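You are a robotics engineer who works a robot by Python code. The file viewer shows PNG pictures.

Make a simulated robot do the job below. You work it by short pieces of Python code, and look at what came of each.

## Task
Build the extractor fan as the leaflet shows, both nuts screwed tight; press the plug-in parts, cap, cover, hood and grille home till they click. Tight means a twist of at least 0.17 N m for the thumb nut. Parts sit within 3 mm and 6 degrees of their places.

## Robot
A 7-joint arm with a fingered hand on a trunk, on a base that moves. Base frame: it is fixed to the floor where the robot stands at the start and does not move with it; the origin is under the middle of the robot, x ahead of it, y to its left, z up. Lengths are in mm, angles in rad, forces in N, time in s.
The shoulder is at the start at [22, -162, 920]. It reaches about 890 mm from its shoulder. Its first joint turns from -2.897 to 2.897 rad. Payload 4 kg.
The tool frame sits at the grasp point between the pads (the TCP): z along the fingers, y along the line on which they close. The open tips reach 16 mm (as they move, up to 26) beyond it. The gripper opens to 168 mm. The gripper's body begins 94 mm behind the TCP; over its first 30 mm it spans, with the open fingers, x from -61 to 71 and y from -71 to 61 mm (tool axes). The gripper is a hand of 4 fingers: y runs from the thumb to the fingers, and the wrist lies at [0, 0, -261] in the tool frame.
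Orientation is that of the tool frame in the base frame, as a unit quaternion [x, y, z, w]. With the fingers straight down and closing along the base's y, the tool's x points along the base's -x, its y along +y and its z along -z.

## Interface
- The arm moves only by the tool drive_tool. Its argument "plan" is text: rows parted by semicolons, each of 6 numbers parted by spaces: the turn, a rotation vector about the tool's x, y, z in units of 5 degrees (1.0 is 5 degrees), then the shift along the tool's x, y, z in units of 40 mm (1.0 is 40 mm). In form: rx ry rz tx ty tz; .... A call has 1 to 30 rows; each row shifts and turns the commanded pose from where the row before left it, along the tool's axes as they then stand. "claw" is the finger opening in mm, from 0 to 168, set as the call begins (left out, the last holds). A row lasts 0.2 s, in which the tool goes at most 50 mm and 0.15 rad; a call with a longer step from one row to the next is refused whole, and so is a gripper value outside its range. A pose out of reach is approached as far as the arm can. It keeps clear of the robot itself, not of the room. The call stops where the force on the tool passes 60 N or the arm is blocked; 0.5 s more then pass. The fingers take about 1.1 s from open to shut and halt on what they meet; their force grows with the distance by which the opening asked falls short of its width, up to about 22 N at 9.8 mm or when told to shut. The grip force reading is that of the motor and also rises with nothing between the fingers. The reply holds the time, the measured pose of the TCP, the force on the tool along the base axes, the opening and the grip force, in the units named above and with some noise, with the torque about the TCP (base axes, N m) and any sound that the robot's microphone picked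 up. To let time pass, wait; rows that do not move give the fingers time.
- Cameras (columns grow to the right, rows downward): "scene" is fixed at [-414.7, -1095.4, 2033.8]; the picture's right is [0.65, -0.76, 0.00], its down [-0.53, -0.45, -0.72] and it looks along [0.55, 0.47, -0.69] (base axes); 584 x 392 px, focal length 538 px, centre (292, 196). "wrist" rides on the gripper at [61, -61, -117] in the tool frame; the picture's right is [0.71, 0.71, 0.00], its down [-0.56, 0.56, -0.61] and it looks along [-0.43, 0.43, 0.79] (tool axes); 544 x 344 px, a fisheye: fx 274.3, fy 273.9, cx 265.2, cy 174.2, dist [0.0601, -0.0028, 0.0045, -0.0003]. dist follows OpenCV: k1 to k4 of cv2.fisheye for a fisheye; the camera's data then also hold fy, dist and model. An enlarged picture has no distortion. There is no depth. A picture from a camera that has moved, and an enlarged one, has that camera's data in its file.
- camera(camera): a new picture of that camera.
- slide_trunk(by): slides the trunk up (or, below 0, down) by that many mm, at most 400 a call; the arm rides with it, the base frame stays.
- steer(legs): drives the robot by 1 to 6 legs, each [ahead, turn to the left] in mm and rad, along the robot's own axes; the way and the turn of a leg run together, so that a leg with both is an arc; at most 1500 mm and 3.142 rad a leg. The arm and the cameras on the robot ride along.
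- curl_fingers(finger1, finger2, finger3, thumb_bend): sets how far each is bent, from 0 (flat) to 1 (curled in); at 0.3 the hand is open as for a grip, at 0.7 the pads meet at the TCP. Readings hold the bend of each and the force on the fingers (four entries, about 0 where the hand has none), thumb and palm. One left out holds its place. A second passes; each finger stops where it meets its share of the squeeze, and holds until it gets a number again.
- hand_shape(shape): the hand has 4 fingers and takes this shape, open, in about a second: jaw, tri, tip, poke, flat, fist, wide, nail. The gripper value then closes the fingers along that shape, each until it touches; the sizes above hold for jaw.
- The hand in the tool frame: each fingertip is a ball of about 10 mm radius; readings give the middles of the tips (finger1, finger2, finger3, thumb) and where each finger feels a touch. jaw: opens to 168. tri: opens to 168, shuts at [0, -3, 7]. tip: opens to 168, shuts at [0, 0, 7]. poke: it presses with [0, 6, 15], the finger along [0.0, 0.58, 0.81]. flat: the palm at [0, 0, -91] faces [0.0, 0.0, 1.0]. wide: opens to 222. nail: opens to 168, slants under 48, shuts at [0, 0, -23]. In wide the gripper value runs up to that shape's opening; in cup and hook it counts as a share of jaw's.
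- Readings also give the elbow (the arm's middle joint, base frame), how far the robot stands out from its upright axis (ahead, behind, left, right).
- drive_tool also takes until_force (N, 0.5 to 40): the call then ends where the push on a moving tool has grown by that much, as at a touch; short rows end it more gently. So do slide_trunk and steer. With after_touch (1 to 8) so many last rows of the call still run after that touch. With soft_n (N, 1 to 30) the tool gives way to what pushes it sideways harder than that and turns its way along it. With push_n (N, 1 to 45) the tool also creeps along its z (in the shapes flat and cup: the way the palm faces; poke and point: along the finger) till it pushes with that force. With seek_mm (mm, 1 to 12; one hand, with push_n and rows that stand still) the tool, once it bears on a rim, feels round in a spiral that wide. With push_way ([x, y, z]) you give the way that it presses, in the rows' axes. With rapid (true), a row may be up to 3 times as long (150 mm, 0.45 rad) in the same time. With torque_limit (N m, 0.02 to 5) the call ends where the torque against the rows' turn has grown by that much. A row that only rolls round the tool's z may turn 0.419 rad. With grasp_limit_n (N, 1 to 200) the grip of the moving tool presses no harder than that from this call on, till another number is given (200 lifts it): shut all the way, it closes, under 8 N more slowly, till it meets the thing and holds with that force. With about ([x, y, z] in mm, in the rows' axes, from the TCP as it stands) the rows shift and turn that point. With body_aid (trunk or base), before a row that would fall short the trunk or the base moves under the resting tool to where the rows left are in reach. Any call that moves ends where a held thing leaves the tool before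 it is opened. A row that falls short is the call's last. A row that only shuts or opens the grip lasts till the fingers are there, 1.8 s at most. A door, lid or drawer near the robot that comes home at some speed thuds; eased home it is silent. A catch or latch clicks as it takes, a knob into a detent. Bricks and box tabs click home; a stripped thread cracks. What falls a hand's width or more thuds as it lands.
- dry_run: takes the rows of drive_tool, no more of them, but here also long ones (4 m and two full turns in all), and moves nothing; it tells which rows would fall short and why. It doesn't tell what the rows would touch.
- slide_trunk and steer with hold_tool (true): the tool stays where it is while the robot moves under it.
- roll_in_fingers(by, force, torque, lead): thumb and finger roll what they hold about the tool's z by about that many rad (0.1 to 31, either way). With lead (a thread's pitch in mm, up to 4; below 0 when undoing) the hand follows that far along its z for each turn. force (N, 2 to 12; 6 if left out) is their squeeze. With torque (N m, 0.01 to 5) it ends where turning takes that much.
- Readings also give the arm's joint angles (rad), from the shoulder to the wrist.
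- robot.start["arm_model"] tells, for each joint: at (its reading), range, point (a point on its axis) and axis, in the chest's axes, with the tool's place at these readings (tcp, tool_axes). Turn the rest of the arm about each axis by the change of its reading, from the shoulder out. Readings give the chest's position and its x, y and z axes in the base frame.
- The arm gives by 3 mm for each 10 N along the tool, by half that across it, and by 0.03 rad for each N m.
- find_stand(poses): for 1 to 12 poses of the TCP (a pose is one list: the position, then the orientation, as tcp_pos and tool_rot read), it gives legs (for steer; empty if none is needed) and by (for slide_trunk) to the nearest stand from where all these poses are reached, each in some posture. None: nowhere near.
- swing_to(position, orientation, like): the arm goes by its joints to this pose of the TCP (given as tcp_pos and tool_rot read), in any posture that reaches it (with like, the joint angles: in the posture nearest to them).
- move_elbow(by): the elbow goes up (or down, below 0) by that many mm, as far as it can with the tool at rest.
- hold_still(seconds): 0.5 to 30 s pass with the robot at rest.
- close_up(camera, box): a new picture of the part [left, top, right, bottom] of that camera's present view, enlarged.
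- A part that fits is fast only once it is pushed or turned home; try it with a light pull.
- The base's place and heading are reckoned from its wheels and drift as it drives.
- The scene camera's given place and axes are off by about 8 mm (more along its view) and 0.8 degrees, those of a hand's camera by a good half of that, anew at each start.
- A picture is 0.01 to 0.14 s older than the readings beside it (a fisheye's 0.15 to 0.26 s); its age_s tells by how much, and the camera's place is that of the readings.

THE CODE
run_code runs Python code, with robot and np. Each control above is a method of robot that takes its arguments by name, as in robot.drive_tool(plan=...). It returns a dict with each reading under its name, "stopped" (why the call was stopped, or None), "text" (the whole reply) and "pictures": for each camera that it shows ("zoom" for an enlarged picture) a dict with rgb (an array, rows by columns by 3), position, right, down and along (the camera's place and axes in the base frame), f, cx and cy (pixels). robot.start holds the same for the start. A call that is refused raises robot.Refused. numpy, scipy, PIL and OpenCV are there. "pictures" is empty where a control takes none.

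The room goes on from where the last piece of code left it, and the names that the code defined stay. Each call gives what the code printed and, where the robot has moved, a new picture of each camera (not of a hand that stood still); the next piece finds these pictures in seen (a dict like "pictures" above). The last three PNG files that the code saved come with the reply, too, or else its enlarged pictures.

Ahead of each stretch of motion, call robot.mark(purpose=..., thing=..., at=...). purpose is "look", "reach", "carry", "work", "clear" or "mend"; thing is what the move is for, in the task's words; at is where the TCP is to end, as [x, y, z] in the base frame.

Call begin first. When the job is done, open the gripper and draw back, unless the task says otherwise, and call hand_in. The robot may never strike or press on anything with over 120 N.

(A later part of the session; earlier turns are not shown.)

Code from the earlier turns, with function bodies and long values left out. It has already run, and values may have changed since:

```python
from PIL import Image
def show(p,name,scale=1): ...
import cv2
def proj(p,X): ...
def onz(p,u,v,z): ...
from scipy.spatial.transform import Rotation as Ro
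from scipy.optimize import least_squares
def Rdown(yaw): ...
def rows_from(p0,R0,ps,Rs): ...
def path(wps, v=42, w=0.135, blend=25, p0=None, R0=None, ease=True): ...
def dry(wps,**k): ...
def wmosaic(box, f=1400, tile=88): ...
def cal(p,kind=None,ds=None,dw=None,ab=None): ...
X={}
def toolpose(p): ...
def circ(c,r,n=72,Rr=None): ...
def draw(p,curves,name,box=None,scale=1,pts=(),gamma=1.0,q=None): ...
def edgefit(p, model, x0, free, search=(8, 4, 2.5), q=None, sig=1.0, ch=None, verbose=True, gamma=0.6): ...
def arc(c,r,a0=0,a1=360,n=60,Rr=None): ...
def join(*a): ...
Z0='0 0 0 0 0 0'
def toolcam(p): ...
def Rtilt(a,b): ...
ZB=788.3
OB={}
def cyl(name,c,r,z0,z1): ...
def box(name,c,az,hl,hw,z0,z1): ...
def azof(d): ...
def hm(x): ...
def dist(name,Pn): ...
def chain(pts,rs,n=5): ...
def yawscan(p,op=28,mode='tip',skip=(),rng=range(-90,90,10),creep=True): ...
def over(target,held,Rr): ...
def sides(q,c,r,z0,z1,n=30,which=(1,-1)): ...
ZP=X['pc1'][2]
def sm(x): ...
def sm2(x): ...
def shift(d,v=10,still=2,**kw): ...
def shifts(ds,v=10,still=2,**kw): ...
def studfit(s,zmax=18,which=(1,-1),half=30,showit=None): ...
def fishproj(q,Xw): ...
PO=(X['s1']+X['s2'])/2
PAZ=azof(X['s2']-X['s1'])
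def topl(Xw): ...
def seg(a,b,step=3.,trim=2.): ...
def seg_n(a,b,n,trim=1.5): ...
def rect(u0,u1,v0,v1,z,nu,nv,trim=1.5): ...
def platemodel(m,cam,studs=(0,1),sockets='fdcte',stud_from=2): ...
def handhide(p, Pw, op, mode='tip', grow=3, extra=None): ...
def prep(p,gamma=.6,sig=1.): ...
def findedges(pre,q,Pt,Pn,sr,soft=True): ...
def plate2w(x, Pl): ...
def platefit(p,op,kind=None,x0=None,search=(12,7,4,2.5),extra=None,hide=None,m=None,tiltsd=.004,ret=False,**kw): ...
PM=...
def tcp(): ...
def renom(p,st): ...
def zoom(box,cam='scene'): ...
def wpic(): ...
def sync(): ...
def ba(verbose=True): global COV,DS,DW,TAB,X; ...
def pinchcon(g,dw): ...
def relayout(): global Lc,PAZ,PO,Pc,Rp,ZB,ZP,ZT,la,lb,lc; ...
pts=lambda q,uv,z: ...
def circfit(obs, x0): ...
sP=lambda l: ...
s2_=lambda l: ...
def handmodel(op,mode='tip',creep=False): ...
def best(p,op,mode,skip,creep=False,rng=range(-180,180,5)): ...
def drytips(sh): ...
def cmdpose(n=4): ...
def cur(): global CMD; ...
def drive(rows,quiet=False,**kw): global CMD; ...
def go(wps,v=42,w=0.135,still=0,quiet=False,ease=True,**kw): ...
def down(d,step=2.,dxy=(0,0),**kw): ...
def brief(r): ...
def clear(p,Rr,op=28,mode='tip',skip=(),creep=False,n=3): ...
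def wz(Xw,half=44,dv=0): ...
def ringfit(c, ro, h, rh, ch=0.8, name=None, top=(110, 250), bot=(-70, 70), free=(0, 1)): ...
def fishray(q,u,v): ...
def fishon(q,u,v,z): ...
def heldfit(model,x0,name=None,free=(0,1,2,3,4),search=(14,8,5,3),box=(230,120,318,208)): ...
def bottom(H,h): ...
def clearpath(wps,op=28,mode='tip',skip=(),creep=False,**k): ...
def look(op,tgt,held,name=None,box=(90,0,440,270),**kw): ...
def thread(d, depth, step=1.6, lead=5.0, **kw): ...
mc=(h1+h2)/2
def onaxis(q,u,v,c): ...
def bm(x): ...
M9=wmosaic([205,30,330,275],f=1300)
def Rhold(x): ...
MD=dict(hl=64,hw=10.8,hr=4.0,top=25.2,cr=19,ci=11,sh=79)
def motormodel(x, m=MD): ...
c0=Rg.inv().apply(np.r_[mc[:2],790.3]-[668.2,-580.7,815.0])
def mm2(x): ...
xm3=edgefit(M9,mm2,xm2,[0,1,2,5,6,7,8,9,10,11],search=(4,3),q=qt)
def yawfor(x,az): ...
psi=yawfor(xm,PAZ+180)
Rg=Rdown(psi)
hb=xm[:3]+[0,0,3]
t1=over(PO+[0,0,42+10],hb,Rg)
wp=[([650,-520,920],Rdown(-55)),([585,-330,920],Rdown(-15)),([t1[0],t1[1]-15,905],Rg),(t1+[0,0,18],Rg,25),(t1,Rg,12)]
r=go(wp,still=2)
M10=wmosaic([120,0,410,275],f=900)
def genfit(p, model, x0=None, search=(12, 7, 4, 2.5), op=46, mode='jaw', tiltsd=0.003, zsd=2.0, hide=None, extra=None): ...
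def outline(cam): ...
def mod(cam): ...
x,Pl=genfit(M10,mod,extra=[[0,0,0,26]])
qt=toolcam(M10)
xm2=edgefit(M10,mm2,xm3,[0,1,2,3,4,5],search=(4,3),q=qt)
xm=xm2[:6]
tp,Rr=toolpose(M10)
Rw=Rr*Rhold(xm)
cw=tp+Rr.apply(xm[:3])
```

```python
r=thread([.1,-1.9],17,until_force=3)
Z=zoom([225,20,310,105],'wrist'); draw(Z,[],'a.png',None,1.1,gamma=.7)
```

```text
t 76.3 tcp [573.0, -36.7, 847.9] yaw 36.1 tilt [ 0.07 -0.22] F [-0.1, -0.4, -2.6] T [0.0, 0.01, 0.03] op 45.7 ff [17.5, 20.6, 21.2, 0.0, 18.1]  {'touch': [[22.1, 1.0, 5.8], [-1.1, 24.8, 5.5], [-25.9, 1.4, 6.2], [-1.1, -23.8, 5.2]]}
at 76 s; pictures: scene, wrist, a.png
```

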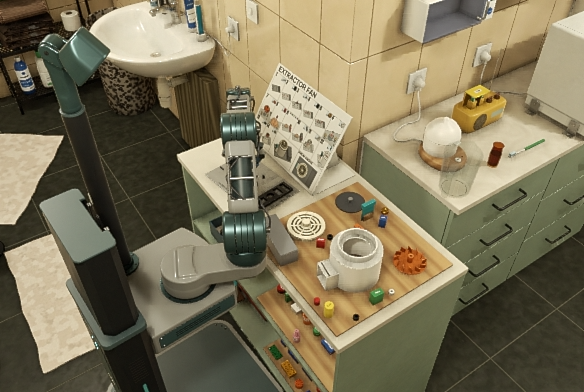

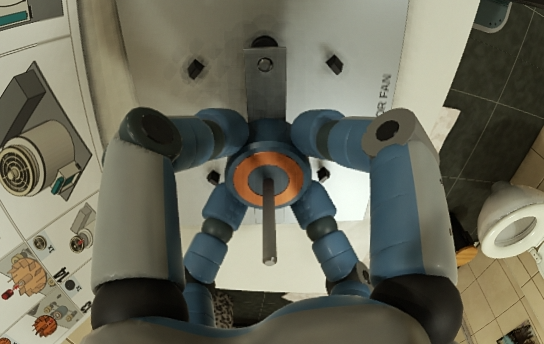

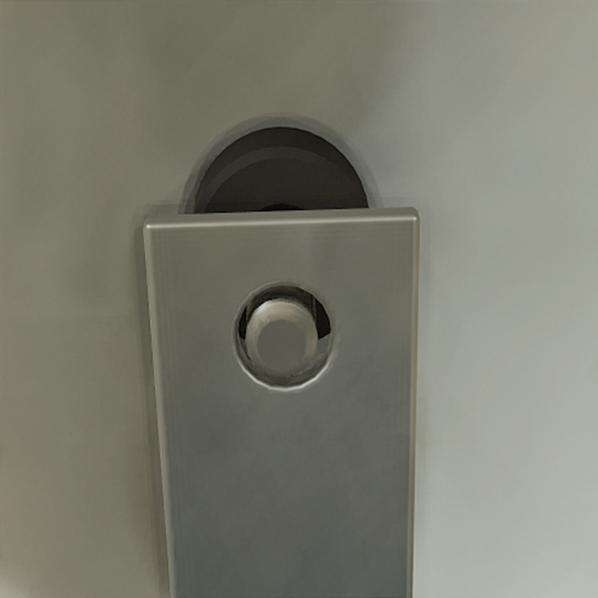

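```python
def downs(steps,dxy=(0,0),**kw):
    p0,R0=cur(); z=np.cumsum(steps); ps=[p0+[dxy[0]*min(1,(i+1)/2),dxy[1]*min(1,(i+1)/2),-zz] for i,zz in enumerate(z)]
    return drive(rows_from(p0,R0,ps,[R0]*len(ps)),**kw)
r=downs([3,4,4,4,3,2]+[1.2]*7,until_force=5)
```

```text
t 79.3 tcp [572.1, -36.6, 824.5] yaw 36.1 tilt [ 0.07 -0.22] F [0.1, 0.0, -1.4] T [0.03, -0.03, -0.04] op 45.5 ff [17.2, 21.0, 21.5, 0.0, 18.6] STOP: stopped in row 13: the force on the tool changed by as much as was asked; the commanded pose now lies on the r {'touch': [[21.7, -0.3, 5.4], [-1.1, 24.0, 6.4], [-25.5, 0.6, 5.3], [-1.4, -24.7, 5.9]]}
at 79 s; pictures: scene, wrist
```

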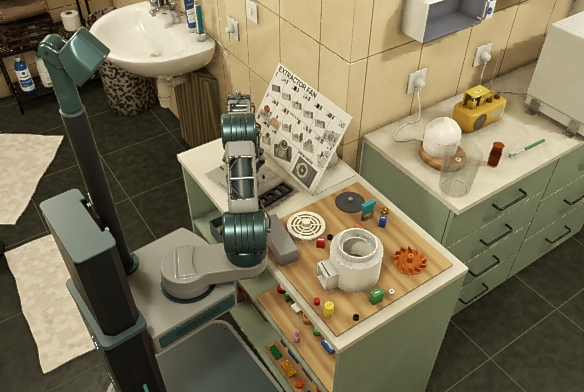

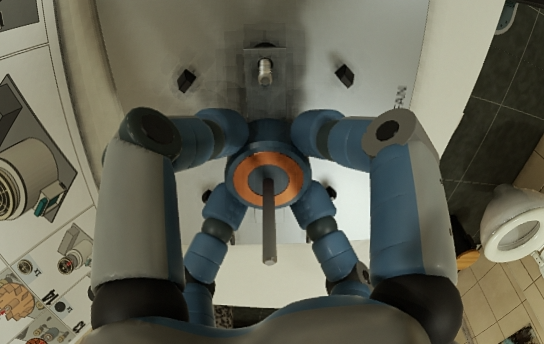

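```python
robot.mark(purpose='clear',thing='motor',at=[572,-36,915])
r=drive(Z0,claw=60)
for k in('gA','gB'): OB[k]=OB[k][:-1]+(ZP+12,)
cyl('motor',PO,24,ZP+12,ZP+42.5); cyl('shaft',PO,3,ZP+12,ZP+94); box('bar',PO,PAZ,64,11,ZP+12,ZP+15)
X['g4']=np.array([533.6,-440.6,799.1]); cyl('g4',X['g4'],9,ZB,799); X['n2']=np.array([565,-473,798.]); cyl('n2',X['n2'],12,ZB,798)
for op in(22,24): best([*X['g4'][:2],ZB+18.5],op,'jaw',('g4',),rng=range(-90,0,2))
print(clear([*X['g4'][:2],ZB+18.5],Rdown(-36),23,'jaw',('g4',),n=6))
for s in('s1','s2'): best([*X[s][:2],ZP+15+19.5],25,'jaw',(s,'bar'),rng=range(-90,0,3))
```

```text
t 80.3 tcp [570.1, -37.0, 823.9] yaw 36.1 tilt [ 0.07 -0.22] F [-0.6, 0.6, 1.1] T [0.01, -0.03, 0.02] op 60.0 ff [0.0, 0.0, 0.0, 0.1, 0.1]  {'mean force': [0.25, 0.06, -0.33]}
jaw [(-1.4, 'n2', -36), (-1.5, 'grille', -34), (-1.6, 'n2', -38), (-1.8, 'n2', -40), (-2.1, 'grille', -42), (-2.1, 'grille', -32), (-2.7, 'grille', -44)]
jaw [(-2.0, 'grille', -34), (-2.1, 'n2', -36), (-2.4, 'n2', -38), (-2.6, 'n2', -40), (-2.7, 'n2', -42), (-2.7, 'grille', -32), (-3.3, 'grille', -44)]
[(-1.8, 'n2'), (-1.0, 'grille'), (3.5, 'fuse'), (5.0, 'hood'), (21.6, 'hoodtop'), (26.4, 'term')]
jaw [(2.7, 'motor', -54), (2.6, 'motor', -51), (1.1, 'motor', -57), (1.0, 'motor', -48), (-0.6, 'motor', -60), (-0.7, 'motor', -45), (-2.1, 'motor', -63)]
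jaw [(2.7, 'motor', -54), (2.6, 'motor', -51), (1.1, 'motor', -57), (1.0, 'motor', -48), (-0.6, 'motor', -60), (-0.7, 'motor', -45), (-2.1, 'motor', -63)]
at 80 s; pictures: scene, wrist
```

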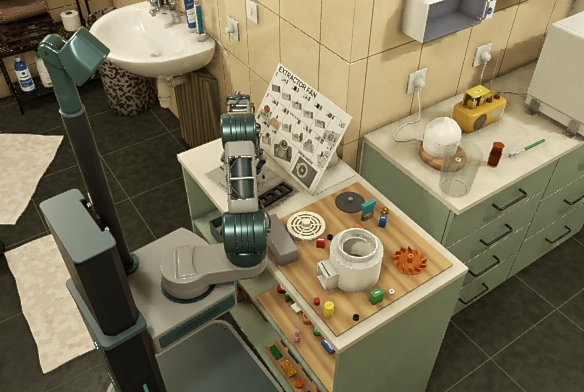

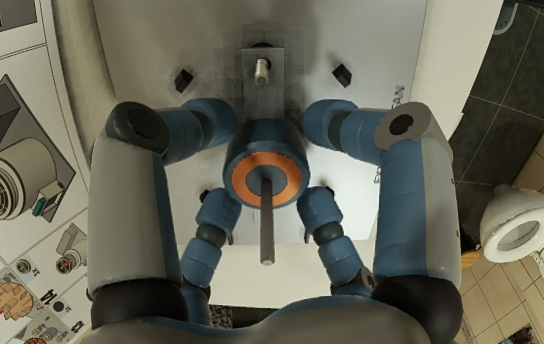

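```python
g=X['g4']; Rg=Rdown(-36); p0=cur()[0]
wp1=[([p0[0],p0[1],912],None,30)]
wp=wp1+[([555,-160,925],Rdown(15)),([g[0],g[1]+20,880],Rg),([g[0],g[1],850],Rg,25),([g[0],g[1],824],Rg,15)]
rows=path(wp); print(len(rows))
clearpath(wp,60,'jaw',skip=('motor',)); clearpath(wp,22,'jaw',skip=('motor','shaft'))
robot.mark(purpose='reach',thing='rubber grommet',at=[float(g[0]),float(g[1]),806])
r=drive(rows+[np.zeros(6)]*1,claw=22) if False else None
# keep the fingers wide till they are above the motor body, then narrow them
k=3; r=drive(rows[:k]); r=drive(rows[k:]+[np.zeros(6)]*2,claw=22); print(r['fingertips'])
Z=zoom([205,60,335,190],'wrist'); q=cal(Z); draw(Z,[circ(g,9),circ(X['n2'],12),circ([521.5,-354,799.5],61,200)],'a.png',None,1.5,gamma=.6)
```

```text
18
[(-9.4, 'hood', array([ 522., -439.,  835.])), (-3.1, 'fuse', array([ 522., -439.,  824.])), (5.5, 'grille', array([ 522., -439.,  824.]))]
[(-0.1, 'fuse', array([ 522., -439.,  824.])), (4.0, 'hood', array([ 522., -439.,  829.])), (6.9, 'g4', array([ 522., -439.,  824.]))]
t 81.4 tcp [571.1, -36.1, 889.6] yaw 36.1 tilt [ 0.07 -0.22] F [-0.4, 0.2, 0.5] T [0.01, 0.01, 0.01] op 60.1 ff [0.1, 0.0, 0.1, 0.0, 0.0]  {}
t 84.8 tcp [534.3, -440.2, 821.8] yaw -35.9 tilt [0.14 0.07] F [0.5, -0.4, 0.6] T [-0.02, 0.05, 0.02] op 21.6 ff [0.1, 0.1, 0.1, 0.0, 0.1]  {'mean force': [0.3, -0.09, -0.66]}
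[[20.9, -0.1, 7.0], [0.2, 20.9, 6.6], [-20.7, 0.0, 6.5], [0.0, -20.3, 7.6]]
at 85 s; pictures: scene, wrist, a.png
```

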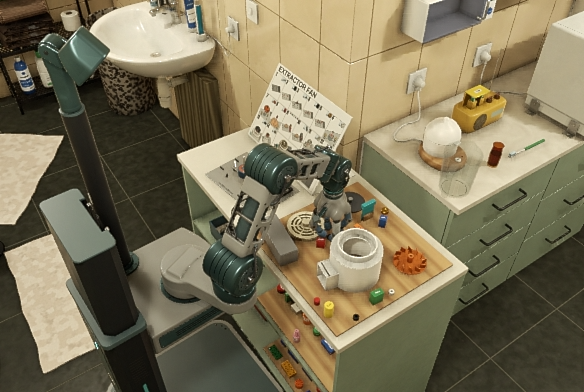

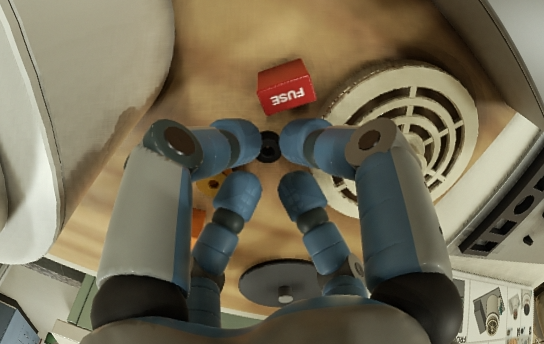

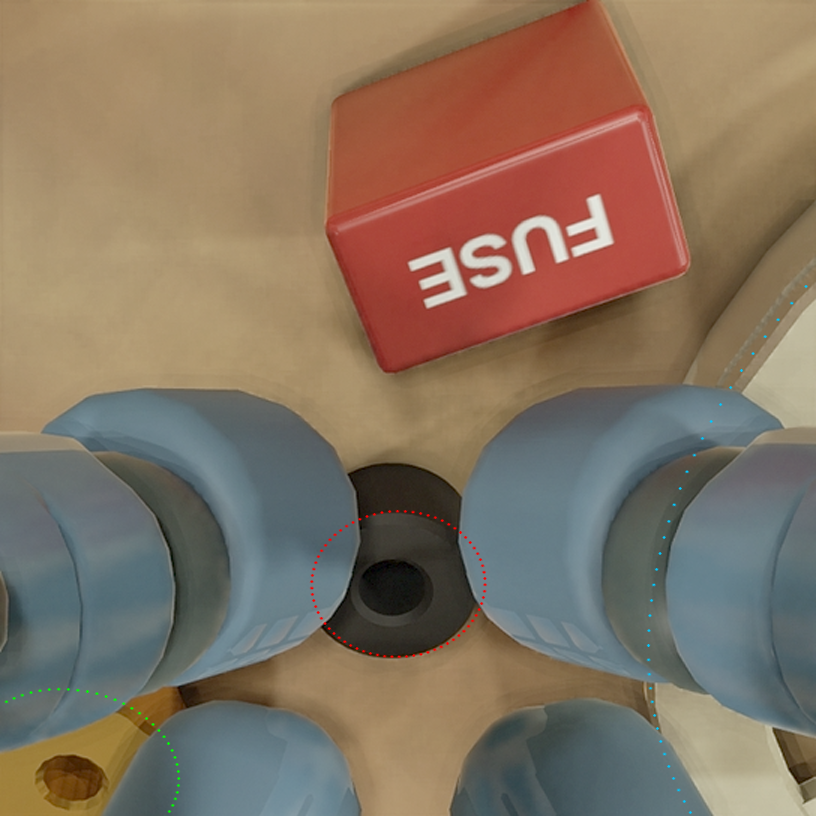

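```python
def clearpath(wps,op=28,mode='tip',skip=(),creep=False,**k):
    p,Rr=cur(); best={}
    for row in path(wps,**k):
        dp=Rr.apply(row[3:]*20)
        for _ in range(2):
            p=p+dp; Rr=Rr*Ro.from_rotvec(row[:3]*np.radians(2.5))
            for d,nm in clear(p,Rr,op,mode,skip,creep):
                if nm not in best or d<best[nm][0]: best[nm]=(d,p.round())
    l=sorted([(v[0],k,v[1]) for k,v in best.items()],key=lambda a:a[0])[:3]; print(l); return l[0][0]
g=onz(q,392/1.5,591/1.5,799.1); print(g,g-tcp(),cur()[0]); print('fuse',[onz(q,u/1.5,v/1.5,819) for u,v in [(326,228),(648,104),(692,272),(384,376)]])
d=(g-tcp()+g-cur()[0])/2
r=downs([3,3,3,2,1.5]+[1.1]*8,dxy=d[:2],until_force=2.5)
Z=zoom([225,115,315,205],'wrist'); draw(Z,[circ(g,9)],'a.png',None,1.1,gamma=.6)
```

```text
[ 534.26 -441.17  799.1 ] [ -0.04  -0.97 -22.7 ] [ 533.6 -440.6  824. ]
fuse [array([ 489.41, -453.91,  819.  ]), array([ 476.59, -431.88,  819.  ]), array([ 488.52, -425.17,  819.  ]), array([ 500.91, -447.56,  819.  ])]
t 87.8 tcp [533.3, -440.8, 805.4] yaw -35.7 tilt [ 0.11 -0.04] F [-0.2, 0.4, 0.6] T [0.0, -0.02, 0.01] op 21.7 ff [0.0, 0.1, 0.1, 0.0, 0.6] STOP: stopped in row 12: the force on the tool changed by as much as was asked; the commanded pose now lies on the r {'touch': [None, None, None, [0.8, -21.0, 18.0]]}
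at 88 s; pictures: scene, wrist, a.png
```

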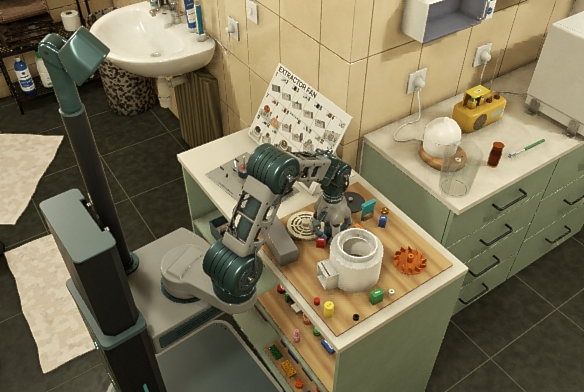

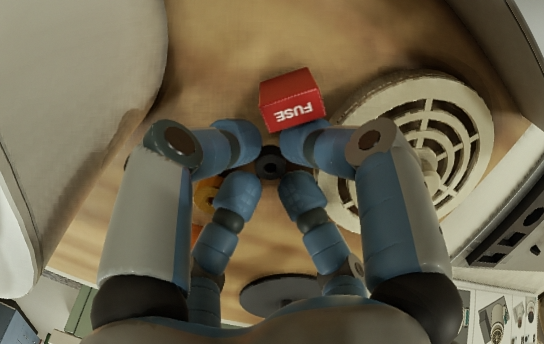

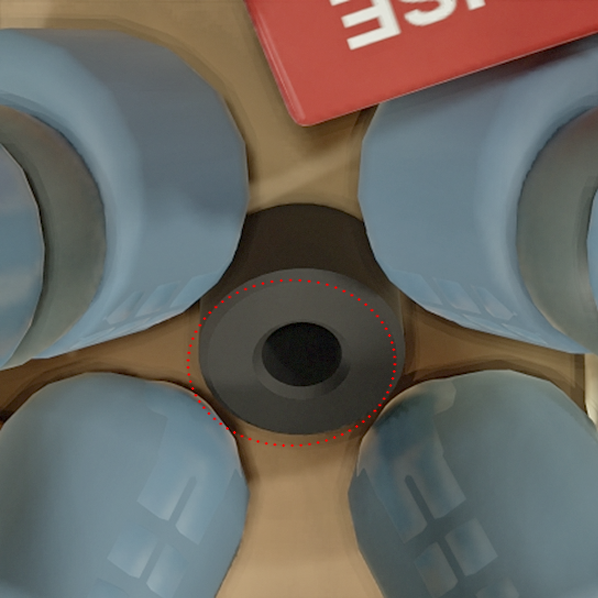

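```python
r=drive(Z0,claw=10); print(r['fingertips'])
robot.mark(purpose='carry',thing='rubber grommet',at=[566,-90,820])
r=shifts([[0,0,12,7],[0,0,40,20]],still=0); print(r['fingertips'])
def ringjaw(ro,h,rh,rc,ch=.8):
    def m(x):
        Rr=Rtilt(x[3],x[4]); c=np.array(x[:3]); zz=Rr.apply([0,0,1.])
        return join(arc(c+zz*ch,ro,105,165,24,Rr),arc(c+zz*ch,ro,-65,-25,14,Rr),arc(c+zz*(h-ch),ro,-58,-32,10,Rr),arc(c+zz*ch,rh,45,225,40,Rr),arc(c,rc,-135,45,30,Rr))
    return m
gj=ringjaw(9,12,3.5,4.3)
HELD=heldfit(gj,[.3,.3,5.7,0,0],'a.png',free=(0,1,2))
```

```text
t 88.9 tcp [533.4, -440.7, 805.2] yaw -35.7 tilt [0.14 0.07] F [0.3, 0.2, 0.0] T [0.04, 0.02, 0.03] op 16.6 ff [11.5, 13.0, 11.9, 0.0, 12.2]  {'mean force': [-0.2, 0.09, 0.52], 'touch': [[9.2, 0.4, 5.3], [1.3, 9.9, 6.3], [-9.3, 0.6, 5.8], [-1.1, -8.3, 5.9]]}
[[15.8, 0.0, 5.4], [0.3, 16.1, 6.6], [-15.3, 0.7, 5.3], [-0.4, -14.9, 4.5]]
t 90.3 tcp [535.2, -441.7, 845.3] yaw -35.9 tilt [0.25 0.04] F [0.5, 0.0, 0.3] T [0.02, -0.05, 0.0] op 16.7 ff [11.6, 13.6, 12.0, 0.1, 12.8]  {'touch': [[9.5, -1.0, 5.9], [1.1, 8.3, 5.4], [-9.1, 0.8, 5.6], [-1.2, -7.2, 5.8]]}
[[15.8, 0.0, 5.4], [-0.3, 16.6, 5.5], [-15.3, 0.7, 5.3], [-0.4, -14.9, 4.5]]
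edges 90 / 118 inl 77 med 0.26 [-0.    0.93  5.21  0.    0.  ]
at 90 s; pictures: scene, wrist, a.png
```

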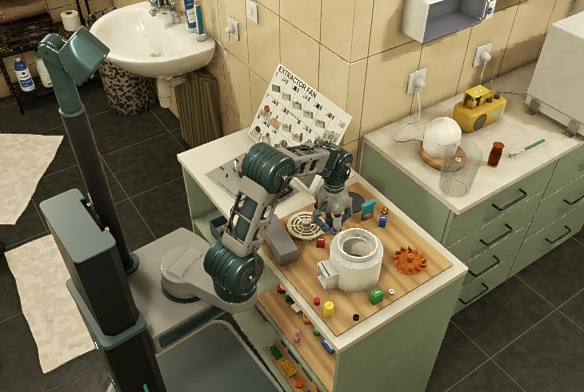

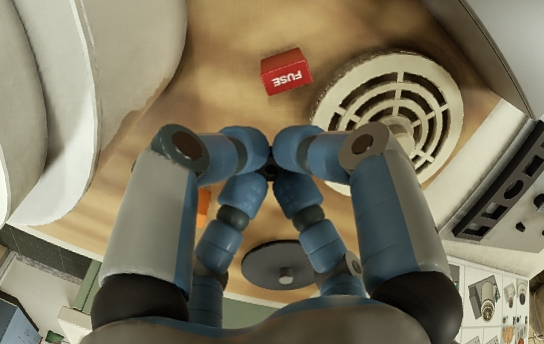

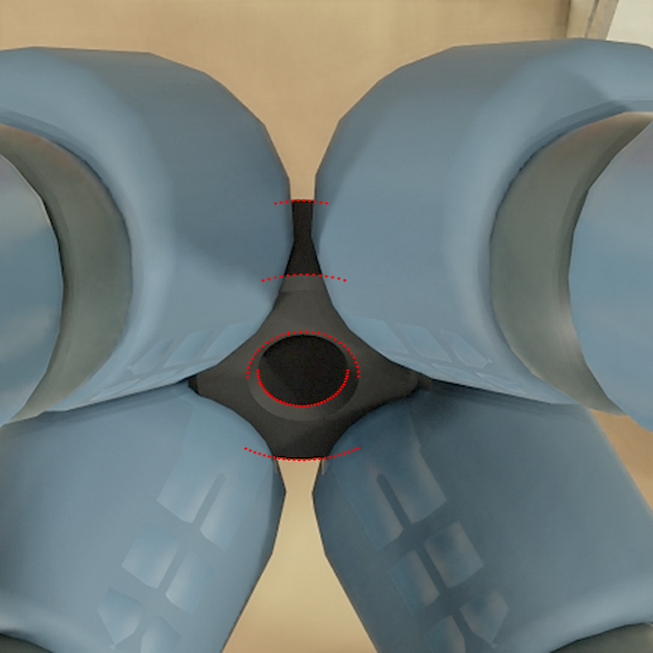

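```python
OB.pop('g4'); hb=bottom(HELD,12); Rg=Rdown(-52.6); t1=over(X['s1']+[-.4,-1.,8],hb,Rg); p0=cur()[0]
wp=[([p0[0]+2,p0[1]+25,878],None,30),([555,-200,885],Rg),([t1[0],t1[1]-5,876],Rg,30),(t1,Rg,15)]
assert clearpath(wp,17,'jaw')>4
r=go(wp,still=2)
def hidemotor(Pl,cam):
    # points of the plate hidden by the motor
    D=Pl-cam; out=np.zeros(len(Pl),bool)
    for z in np.arange(12,95,2.5):
        k=(z-cam[2])/D[:,2]; Q=cam+D*k[:,None]; on=(k>0)&(k<1)&(Pl[:,2]<z-1)
        if z<=44: out|=on&(np.hypot(Q[:,0],Q[:,1])<26)
        out|=on&(np.hypot(Q[:,0],Q[:,1])<5)
        if z<=16: out|=on&(abs(Q[:,0])<66)&(abs(Q[:,1])<13)
    return out
def look2(op,mode,tgt,held,studs=(),stud_from=16,box=(40,0,490,270),hide=hidemotor,sockets='fdcte',more=None,extra=None,**kw):
    M=wmosaic(list(box),f=800)
    def mod(cam):
        a=platemodel(PM,cam,studs=studs,stud_from=stud_from,sockets=sockets); return join(a,more(cam)) if more else a
    x,Pl=genfit(M,mod,op=op,mode=mode,hide=hide,extra=extra,**kw); tp,Rr=toolpose(M)
    T_=plate2w(x,np.array([tgt],float))[0]; d=T_-(tp+Rr.apply(held)); print('to go',d,'| reading',tcp(),'cmd',cur()[0])
    im=draw(M,[plate2w(x,Pl)],None,gamma=.7,pts=[T_]); s=1100/im.shape[1]; Image.fromarray(cv2.resize(im,None,fx=s,fy=s,interpolation=cv2.INTER_AREA)).save('a.png')
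    return d,M,x
d,M,x=look2(17,'jaw',[-55,0,42],hb,studs=(1,))
```

```text
[(10.0, 'hood', array([ 534., -438.,  850.])), (10.6, 's1', array([565., -91., 853.])), (16.3, 'motor', array([565., -91., 853.]))]
t 93.3 tcp [565.1, -92.0, 852.9] yaw -52.5 tilt [0.26 0.  ] F [-0.1, -0.7, -0.5] T [0.0, -0.03, 0.0] op 16.7 ff [11.4, 13.5, 11.7, 0.0, 12.5]  {'mean force': [0.26, 0.14, -0.57], 'touch': [[9.2, -1.4, 4.9], [-0.1, 8.8, 4.6], [-8.3, 1.5, 4.9], [-1.3, -8.1, 6.1]]}
fit: n 283 inl 244 med 0.37 shift [-0.06 -0.47  0.55] turn [ 0.19 -0.28  0.41]
to go [ 0.27  1.4  -7.47] | reading [565.1 -92.  852.9] cmd [564.97 -91.41 853.12]
at 93 s; pictures: scene, wrist, a.png
```

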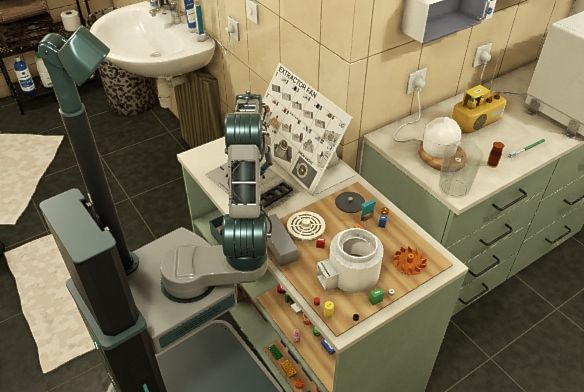

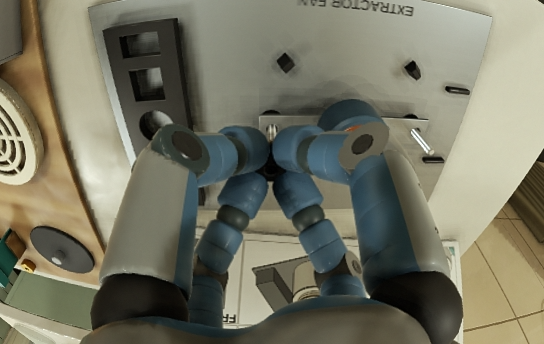

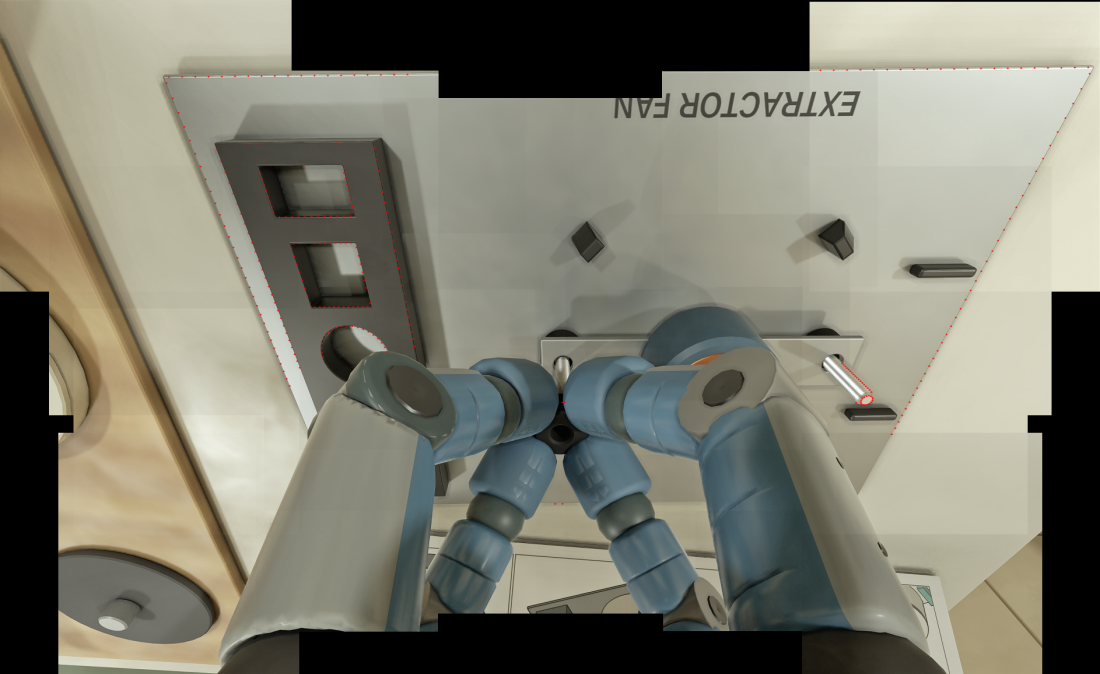

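```python
r=thread([d[0],d[1]*.9],17,until_force=3)
Z=zoom([235,115,305,185],'wrist'); draw(Z,[],'a.png',None,.9,gamma=.6)
```

```text
t 95.7 tcp [566.2, -88.9, 842.8] yaw -52.5 tilt [ 0.31 -0.15] F [-0.3, -1.1, 0.9] T [0.01, 0.03, 0.0] op 16.7 ff [11.4, 13.6, 12.5, 0.0, 13.1] STOP: stopped in row 9: the force on the tool changed by as much as was asked; the commanded pose now lies on the ro {'touch': [[9.5, -0.8, 4.9], [1.4, 8.8, 4.7], [-9.3, 0.4, 5.1], [-0.7, -8.4, 6.1]]}
at 96 s; pictures: scene, wrist, a.png
```

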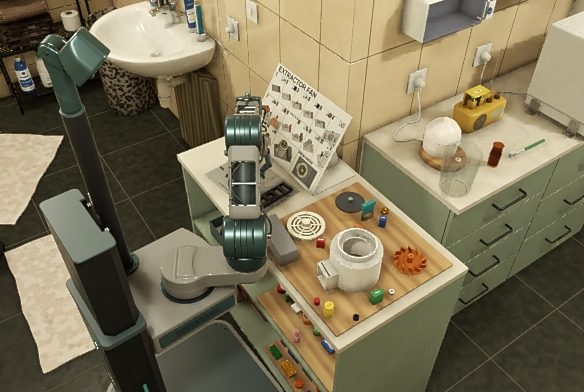

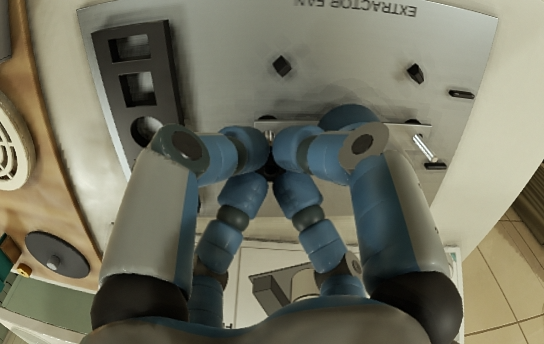

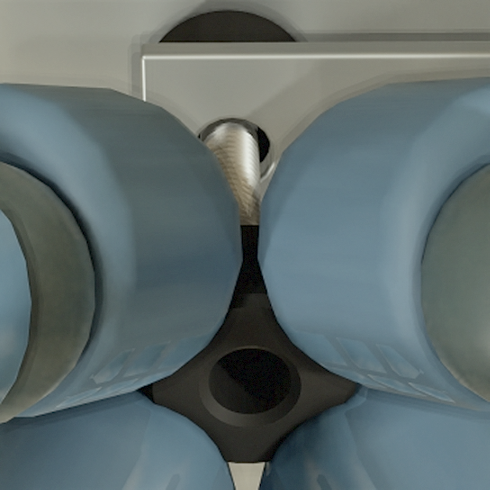

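```python
print(cur()[0])
r=thread([-.3,-1.2],9,step=1.3,lead=2.,until_force=4)
Z=zoom([235,115,305,185],'wrist'); draw(Z,[],'a.png',None,.9,gamma=.6)
```

```text
[565.18 -89.86 842.85]
t 96.9 tcp [566.9, -90.2, 841.4] yaw -52.5 tilt [ 0.31 -0.15] F [0.1, -0.9, -1.0] T [-0.02, 0.0, 0.01] op 16.7 ff [11.3, 13.5, 12.6, 0.0, 12.7] STOP: stopped in row 4: the force on the tool changed by as much as was asked; the commanded pose now lies on the ro {'touch': [[9.7, -1.4, 5.2], [1.0, 8.3, 4.8], [-9.1, 1.9, 5.0], [-1.6, -7.3, 6.0]]}
at 97 s; pictures: scene, wrist, a.png
```

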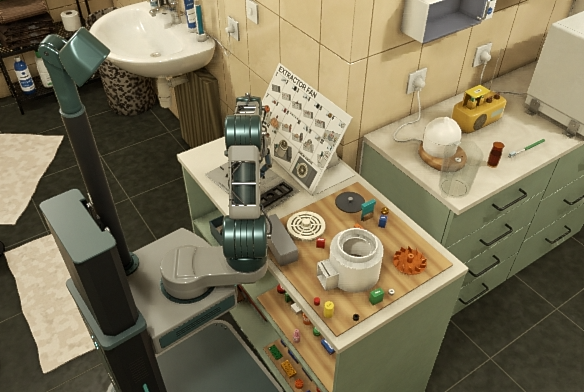

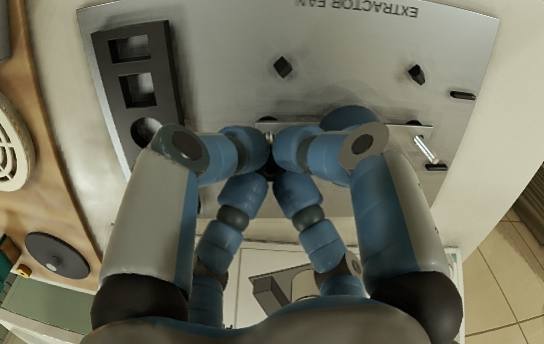

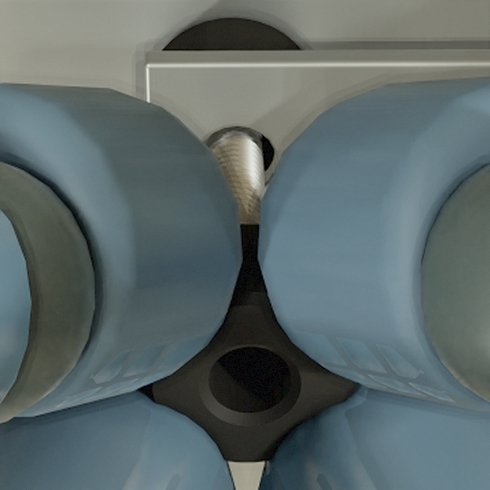

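```python
H2=heldfit(gj,HELD,'b.png',free=(0,1,2)); hb=bottom(H2,12)
def more(cam):
    az=azof(cam[:2]-[-55,0]); return arc([-55,0,.8],9,az-45,az+45,14)
d,M,x=look2(17,'jaw',[-55,0,42],hb,studs=(1,))
```

```text
edges 83 / 118 inl 68 med 0.24 [0.24 0.55 4.56 0.   0.  ]
fit: n 276 inl 225 med 0.28 shift [ 1.37 -1.13 -0.09] turn [ 0.06 -0.21  0.38]
to go [ 0.27 -1.06  2.72] | reading [566.9 -90.2 841.4] cmd [564.85 -90.92 842.28]
at 97 s; pictures: scene, wrist, b.png, a.png
```

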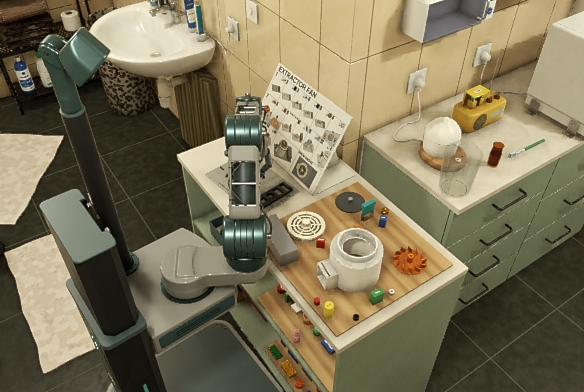

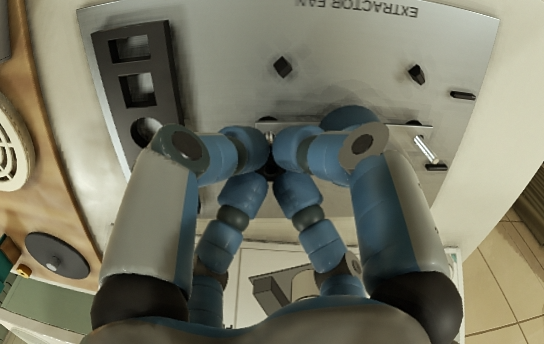

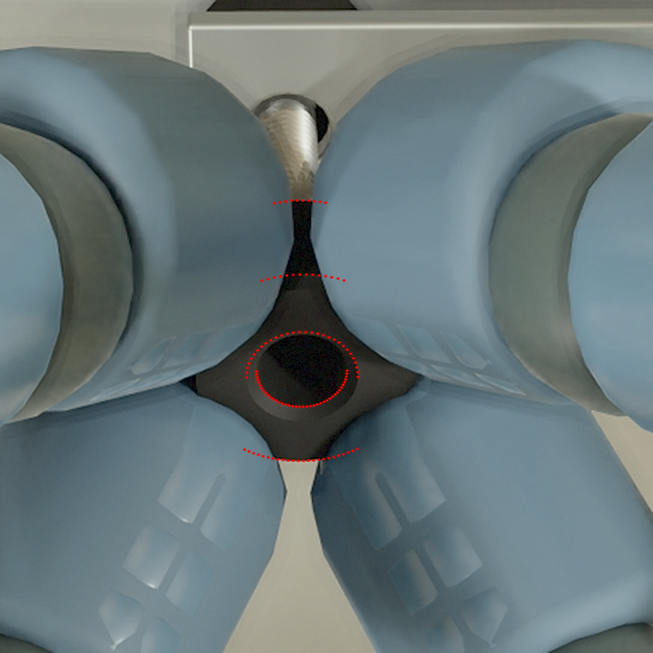

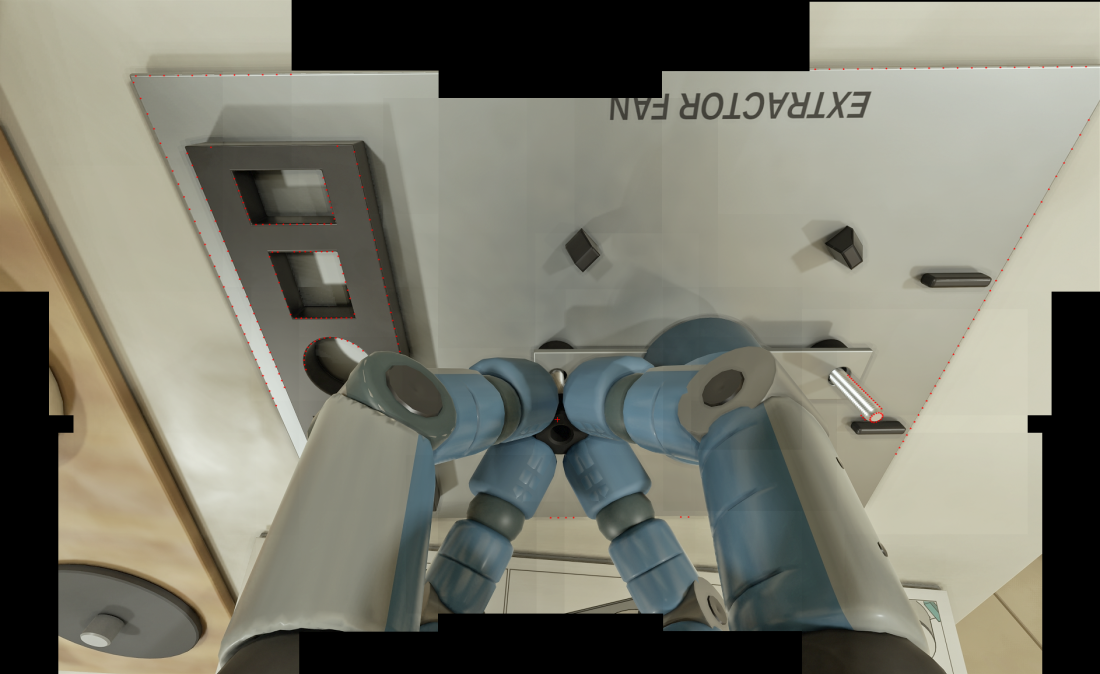

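```python
r=downs([1.5,2,3,3,3,3,2.5,2,1.5],dxy=(.2,-.9),until_force=8)
Z=zoom([235,115,305,185],'wrist'); draw(Z,[],'a.png',None,.9,gamma=.6); print(cur()[0])
```

```text
t 99.1 tcp [565.0, -91.5, 822.2] yaw -52.4 tilt [0.46 0.16] F [2.4, 2.5, 2.9] T [0.06, -0.03, -0.02] op 16.6 ff [12.5, 16.2, 12.1, 0.0, 11.9]  {'touch': [[8.9, 0.2, 4.7], [0.6, 10.4, 4.6], [-9.1, 1.0, 5.0], [-1.3, -8.8, 5.4]]}
[565.05 -91.82 820.78]
at 99 s; pictures: scene, wrist, a.png
```

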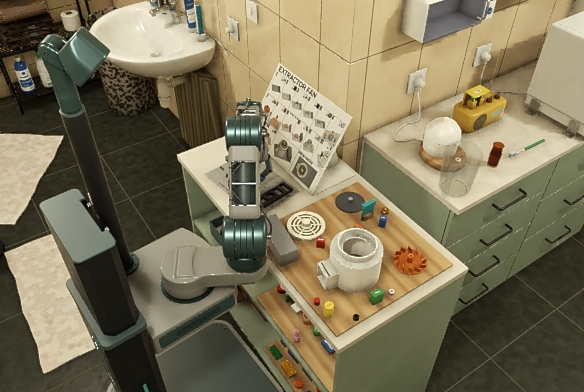

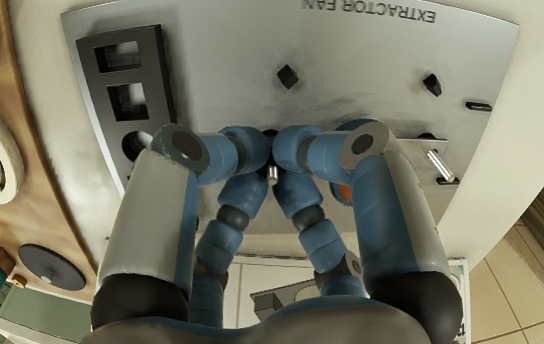

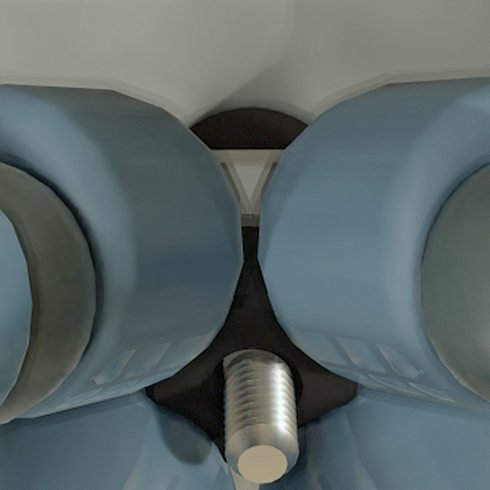

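```python
robot.mark(purpose='clear',thing='rubber grommet',at=[565,-92,880])
r=drive(Z0,claw=23)
Z=zoom([235,115,305,185],'wrist'); draw(Z,[],'b.png',None,.7,gamma=.6)
g=X['g1']; Rg=Rdown(-30); p0=cur()[0]
wp=[([p0[0],p0[1]-1,868],None,25),([480,-230,915],Rdown(-48)),([350,-480,920],Rdown(-36)),([g[0]-4,g[1]+12,890],Rg),([g[0],g[1],855],Rg,28),([g[0],g[1],826],Rg,15)]
assert clearpath(wp,23,'jaw',skip=('bar',))>2
robot.mark(purpose='reach',thing='rubber grommet',at=[float(g[0]),float(g[1]),806])
dry(wp); r=go(wp,still=2); print(r['joint angles'])
Z=zoom([205,60,335,190],'wrist'); q=cal(Z); draw(Z,[circ(g,9)],'a.png',None,1.5,gamma=.6)
```

```text
t 100.3 tcp [565.0, -91.7, 822.1] yaw -52.6 tilt [0.26 0.  ] F [-0.3, 0.5, 0.2] T [-0.01, 0.0, 0.01] op 21.4 ff [0.1, 0.1, 0.0, 0.0, 0.1]  {'mean force': [0.64, 0.63, 0.4]}
[(4.0, 's1', array([565., -92., 829.])), (5.2, 'motor', array([565., -92., 825.])), (11.6, 'gA', array([565., -92., 825.]))]
22 every row is in reach
fingertips at the last pose, as now bent (base frame): [[331.0, -664.0, 820.0], [356.0, -657.0, 820.0], [362.0, -682.0, 820.0], [337.0, -689.0, 820.0]]
t 105.2 tcp [346.9, -675.1, 824.3] yaw -30.1 tilt [-0.14 -0.08] F [-0.8, 0.0, -0.7] T [0.05, 0.03, 0.01] op 22.0 ff [0.0, 0.1, 0.0, 0.1, 0.0]  {'mean force': [0.0, 0.09, -0.11]}
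[1.585, -1.045, 0.332, 1.925, 0.002, 0.887, -1.794]
at 105 s; pictures: scene, wrist, b.png, a.png
```

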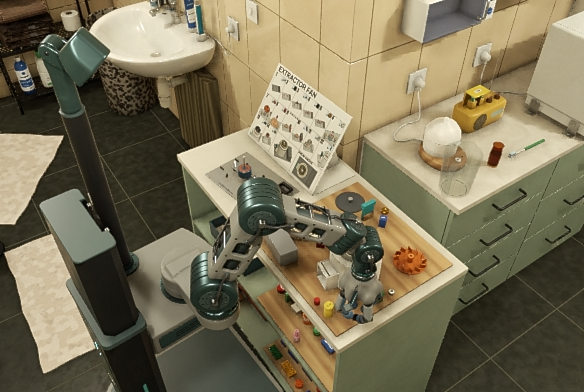

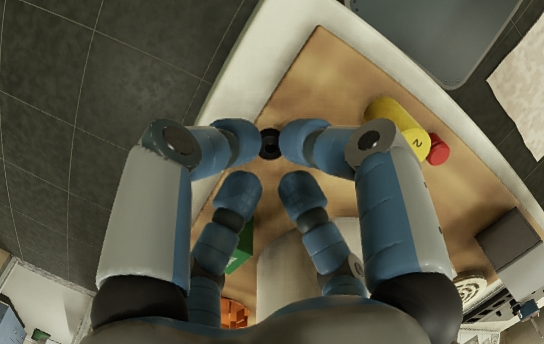

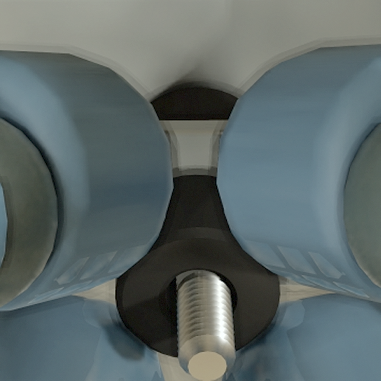

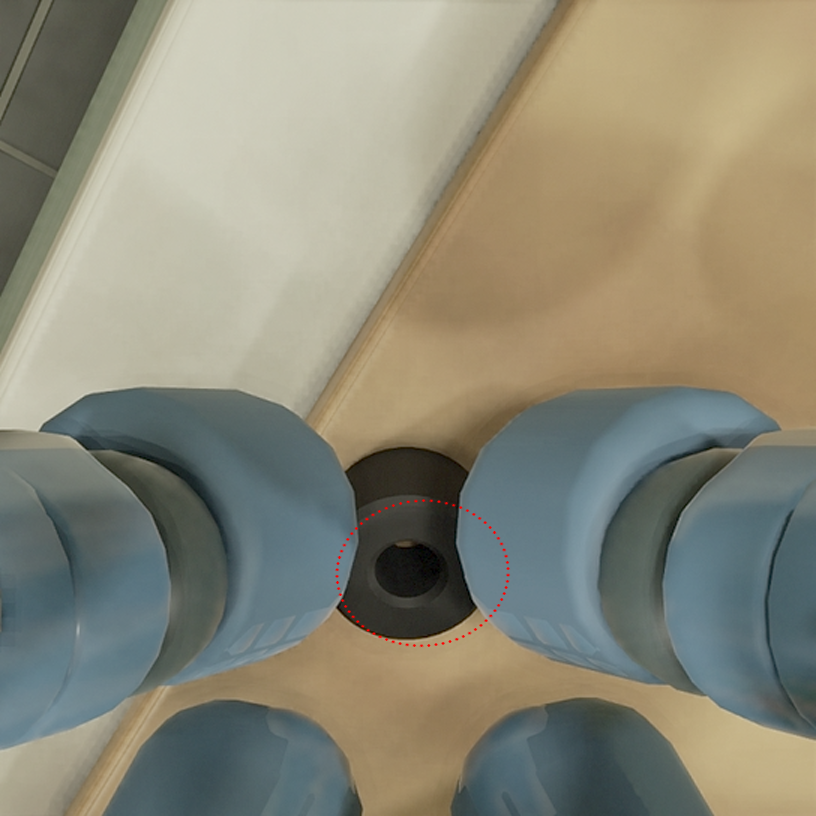

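```python
g=onz(q,408/1.5,574/1.5,799.1); print(g,g-tcp(),cur()[0])
d=(g-tcp())*.8
r=downs([3,4,4,2.5,1.5]+[1.1]*9,dxy=d[:2],until_force=2.5)
Z=zoom([225,115,315,205],'wrist'); draw(Z,[],'b.png',None,.7,gamma=.6)
assert 803<tcp()[2]<808.5
r=drive(Z0,claw=12.5); print(r['fingertips'])
robot.mark(purpose='carry',thing='rubber grommet',at=[581,19,820])
r=shifts([[0,0,12,7],[0,0,40,20]],still=0)
HELD=heldfit(gj,[.3,.3,5.5,0,0],'a.png',free=(0,1,2))
```

```text
[ 345.94 -674.61  799.1 ] [ -0.96   0.49 -25.2 ] [ 345.74 -673.07  826.  ]
t 108.1 tcp [344.0, -672.2, 806.4] yaw -30.1 tilt [-0.11  0.03] F [-0.2, -0.2, 0.6] T [0.0, 0.0, 0.01] op 22.9 ff [0.2, 0.4, 0.2, 0.0, 0.0] STOP: stopped in row 12: the force on the tool changed by as much as was asked; the commanded pose now lies on the r {'touch': [None, [-1.2, 21.9, 17.7], None, None]}
t 109.2 tcp [344.0, -672.2, 806.2] yaw -30.1 tilt [-0.14 -0.08] F [0.7, -0.3, -0.1] T [0.0, 0.0, -0.01] op 16.7 ff [6.0, 6.5, 6.1, 0.0, 6.4]  {'mean force': [0.0, 0.1, 0.4], 'touch': [[9.1, -0.3, 5.7], [0.5, 8.6, 5.8], [-8.7, 0.0, 5.9], [0.7, -8.1, 5.9]]}
[[16.1, -0.3, 6.2], [0.3, 16.5, 5.6], [-16.3, 0.3, 5.1], [-0.8, -15.9, 6.0]]
t 110.7 tcp [346.3, -673.7, 846.2] yaw -30.1 tilt [-0.14 -0.08] F [0.2, 0.5, 0.0] T [0.0, 0.03, 0.02] op 16.7 ff [8.4, 9.1, 8.4, 0.1, 8.9]  {'touch': [[8.7, 0.2, 4.5], [-0.5, 8.7, 5.8], [-8.8, -0.5, 4.7], [-0.1, -8.0, 6.9]]}
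edges 96 / 118 inl 75 med 0.23 [-0.42  1.2   5.8   0.    0.  ]
at 111 s; pictures: scene, wrist, b.png, a.png
```

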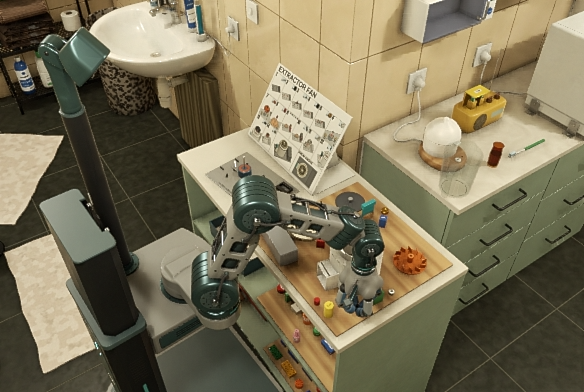

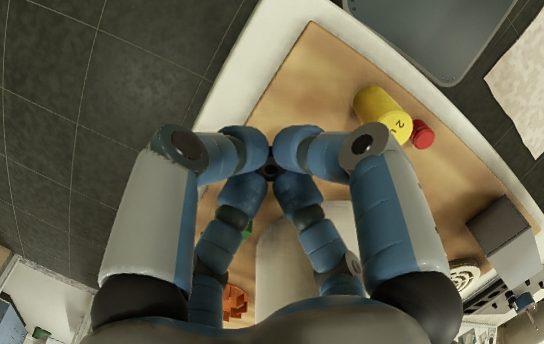

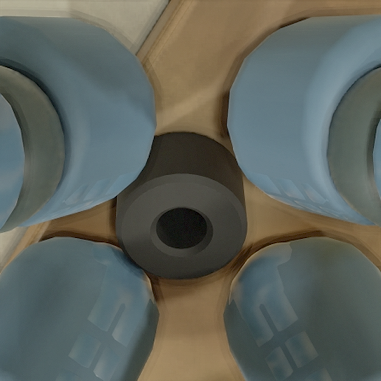

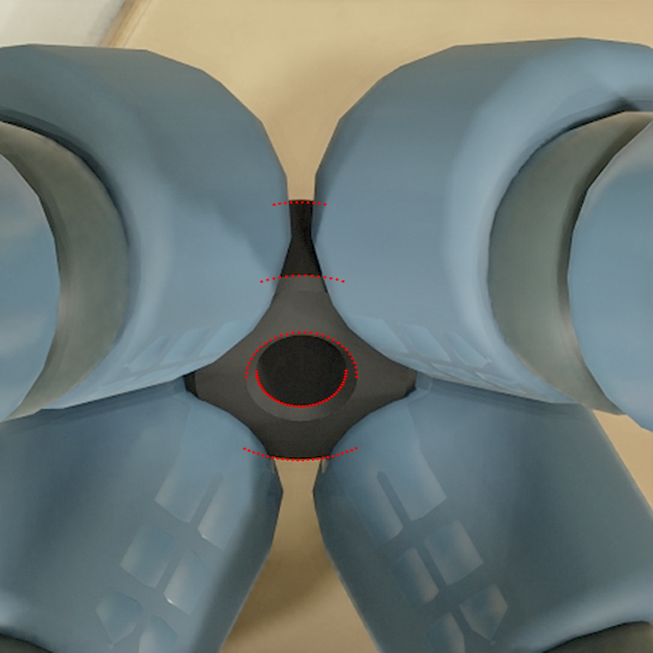

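```python
OB.pop('g1'); cyl('gC',X['s1'],9,ZP+15,ZP+27)
hb=bottom(HELD,12); Rg=Rdown(-52.6); t1=over(X['s2']+[-.3,-.8,8],hb,Rg); p0=cur()[0]
wp=[([p0[0]-2,p0[1]+8,885],None,30),([350,-480,920],Rdown(-36)),([490,-100,915],Rg),([t1[0]-8,t1[1],885],Rg,35),(t1+[0,0,14],Rg,20),(t1,Rg,10)]
assert clearpath(wp,17,'jaw')>4
r=go(wp,still=2)
d,M,x=look2(17,'jaw',[55,0,42],hb,studs=(0,),stud_from=29)
```

```text
[(1.6, 'shaft', array([555.,  -6., 891.])), (11.3, 's2', array([579.,  18., 854.])), (14.5, 'motor', array([579.,  18., 854.]))]
Traceback (most recent call last):
  File "code74", line 5, in <module>
    assert clearpath(wp,17,'jaw')>4
           ^^^^^^^^^^^^^^^^^^^^^^^^
AssertionError
at 111 s; pictures: none, as the robot has not moved
```

```python
wp=[([p0[0]-2,p0[1]+8,885],None,30),([350,-480,920],Rdown(-36)),([480,-80,920],Rg),([t1[0]-25,t1[1]+8,905],Rg),(t1+[0,0,22],Rg,25),(t1,Rg,12)]
assert clearpath(wp,17,'jaw')>4
r=go(wp,still=2)
d,M,x=look2(17,'jaw',[55,0,42],hb,studs=(0,),stud_from=29)
```

```text
[(11.3, 's2', array([579.,  18., 854.])), (14.5, 'motor', array([579.,  18., 854.])), (19.1, 'hood', array([ 347., -565.,  904.]))]
t 116.1 tcp [578.1, 17.2, 854.8] yaw -52.7 tilt [0.05 0.1 ] F [-0.7, 0.1, 0.1] T [0.02, -0.02, -0.02] op 17.1 ff [7.2, 9.0, 7.8, 0.0, 8.2]  {'mean force': [0.31, 0.31, -0.1], 'touch': [[7.8, 0.3, 4.4], [0.3, 8.4, 5.3], [-8.4, 0.4, 5.3], [0.3, -8.5, 6.5]]}
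fit: n 317 inl 217 med 0.59 shift [-1.36 -0.56  0.53] turn [ 0.11 -0.34  0.32]
to go [ 0.13  1.25 -8.79] | reading [578.1  17.2 854.8] cmd [579.19  18.37 853.77]
at 116 s; pictures: scene, wrist, a.png
```

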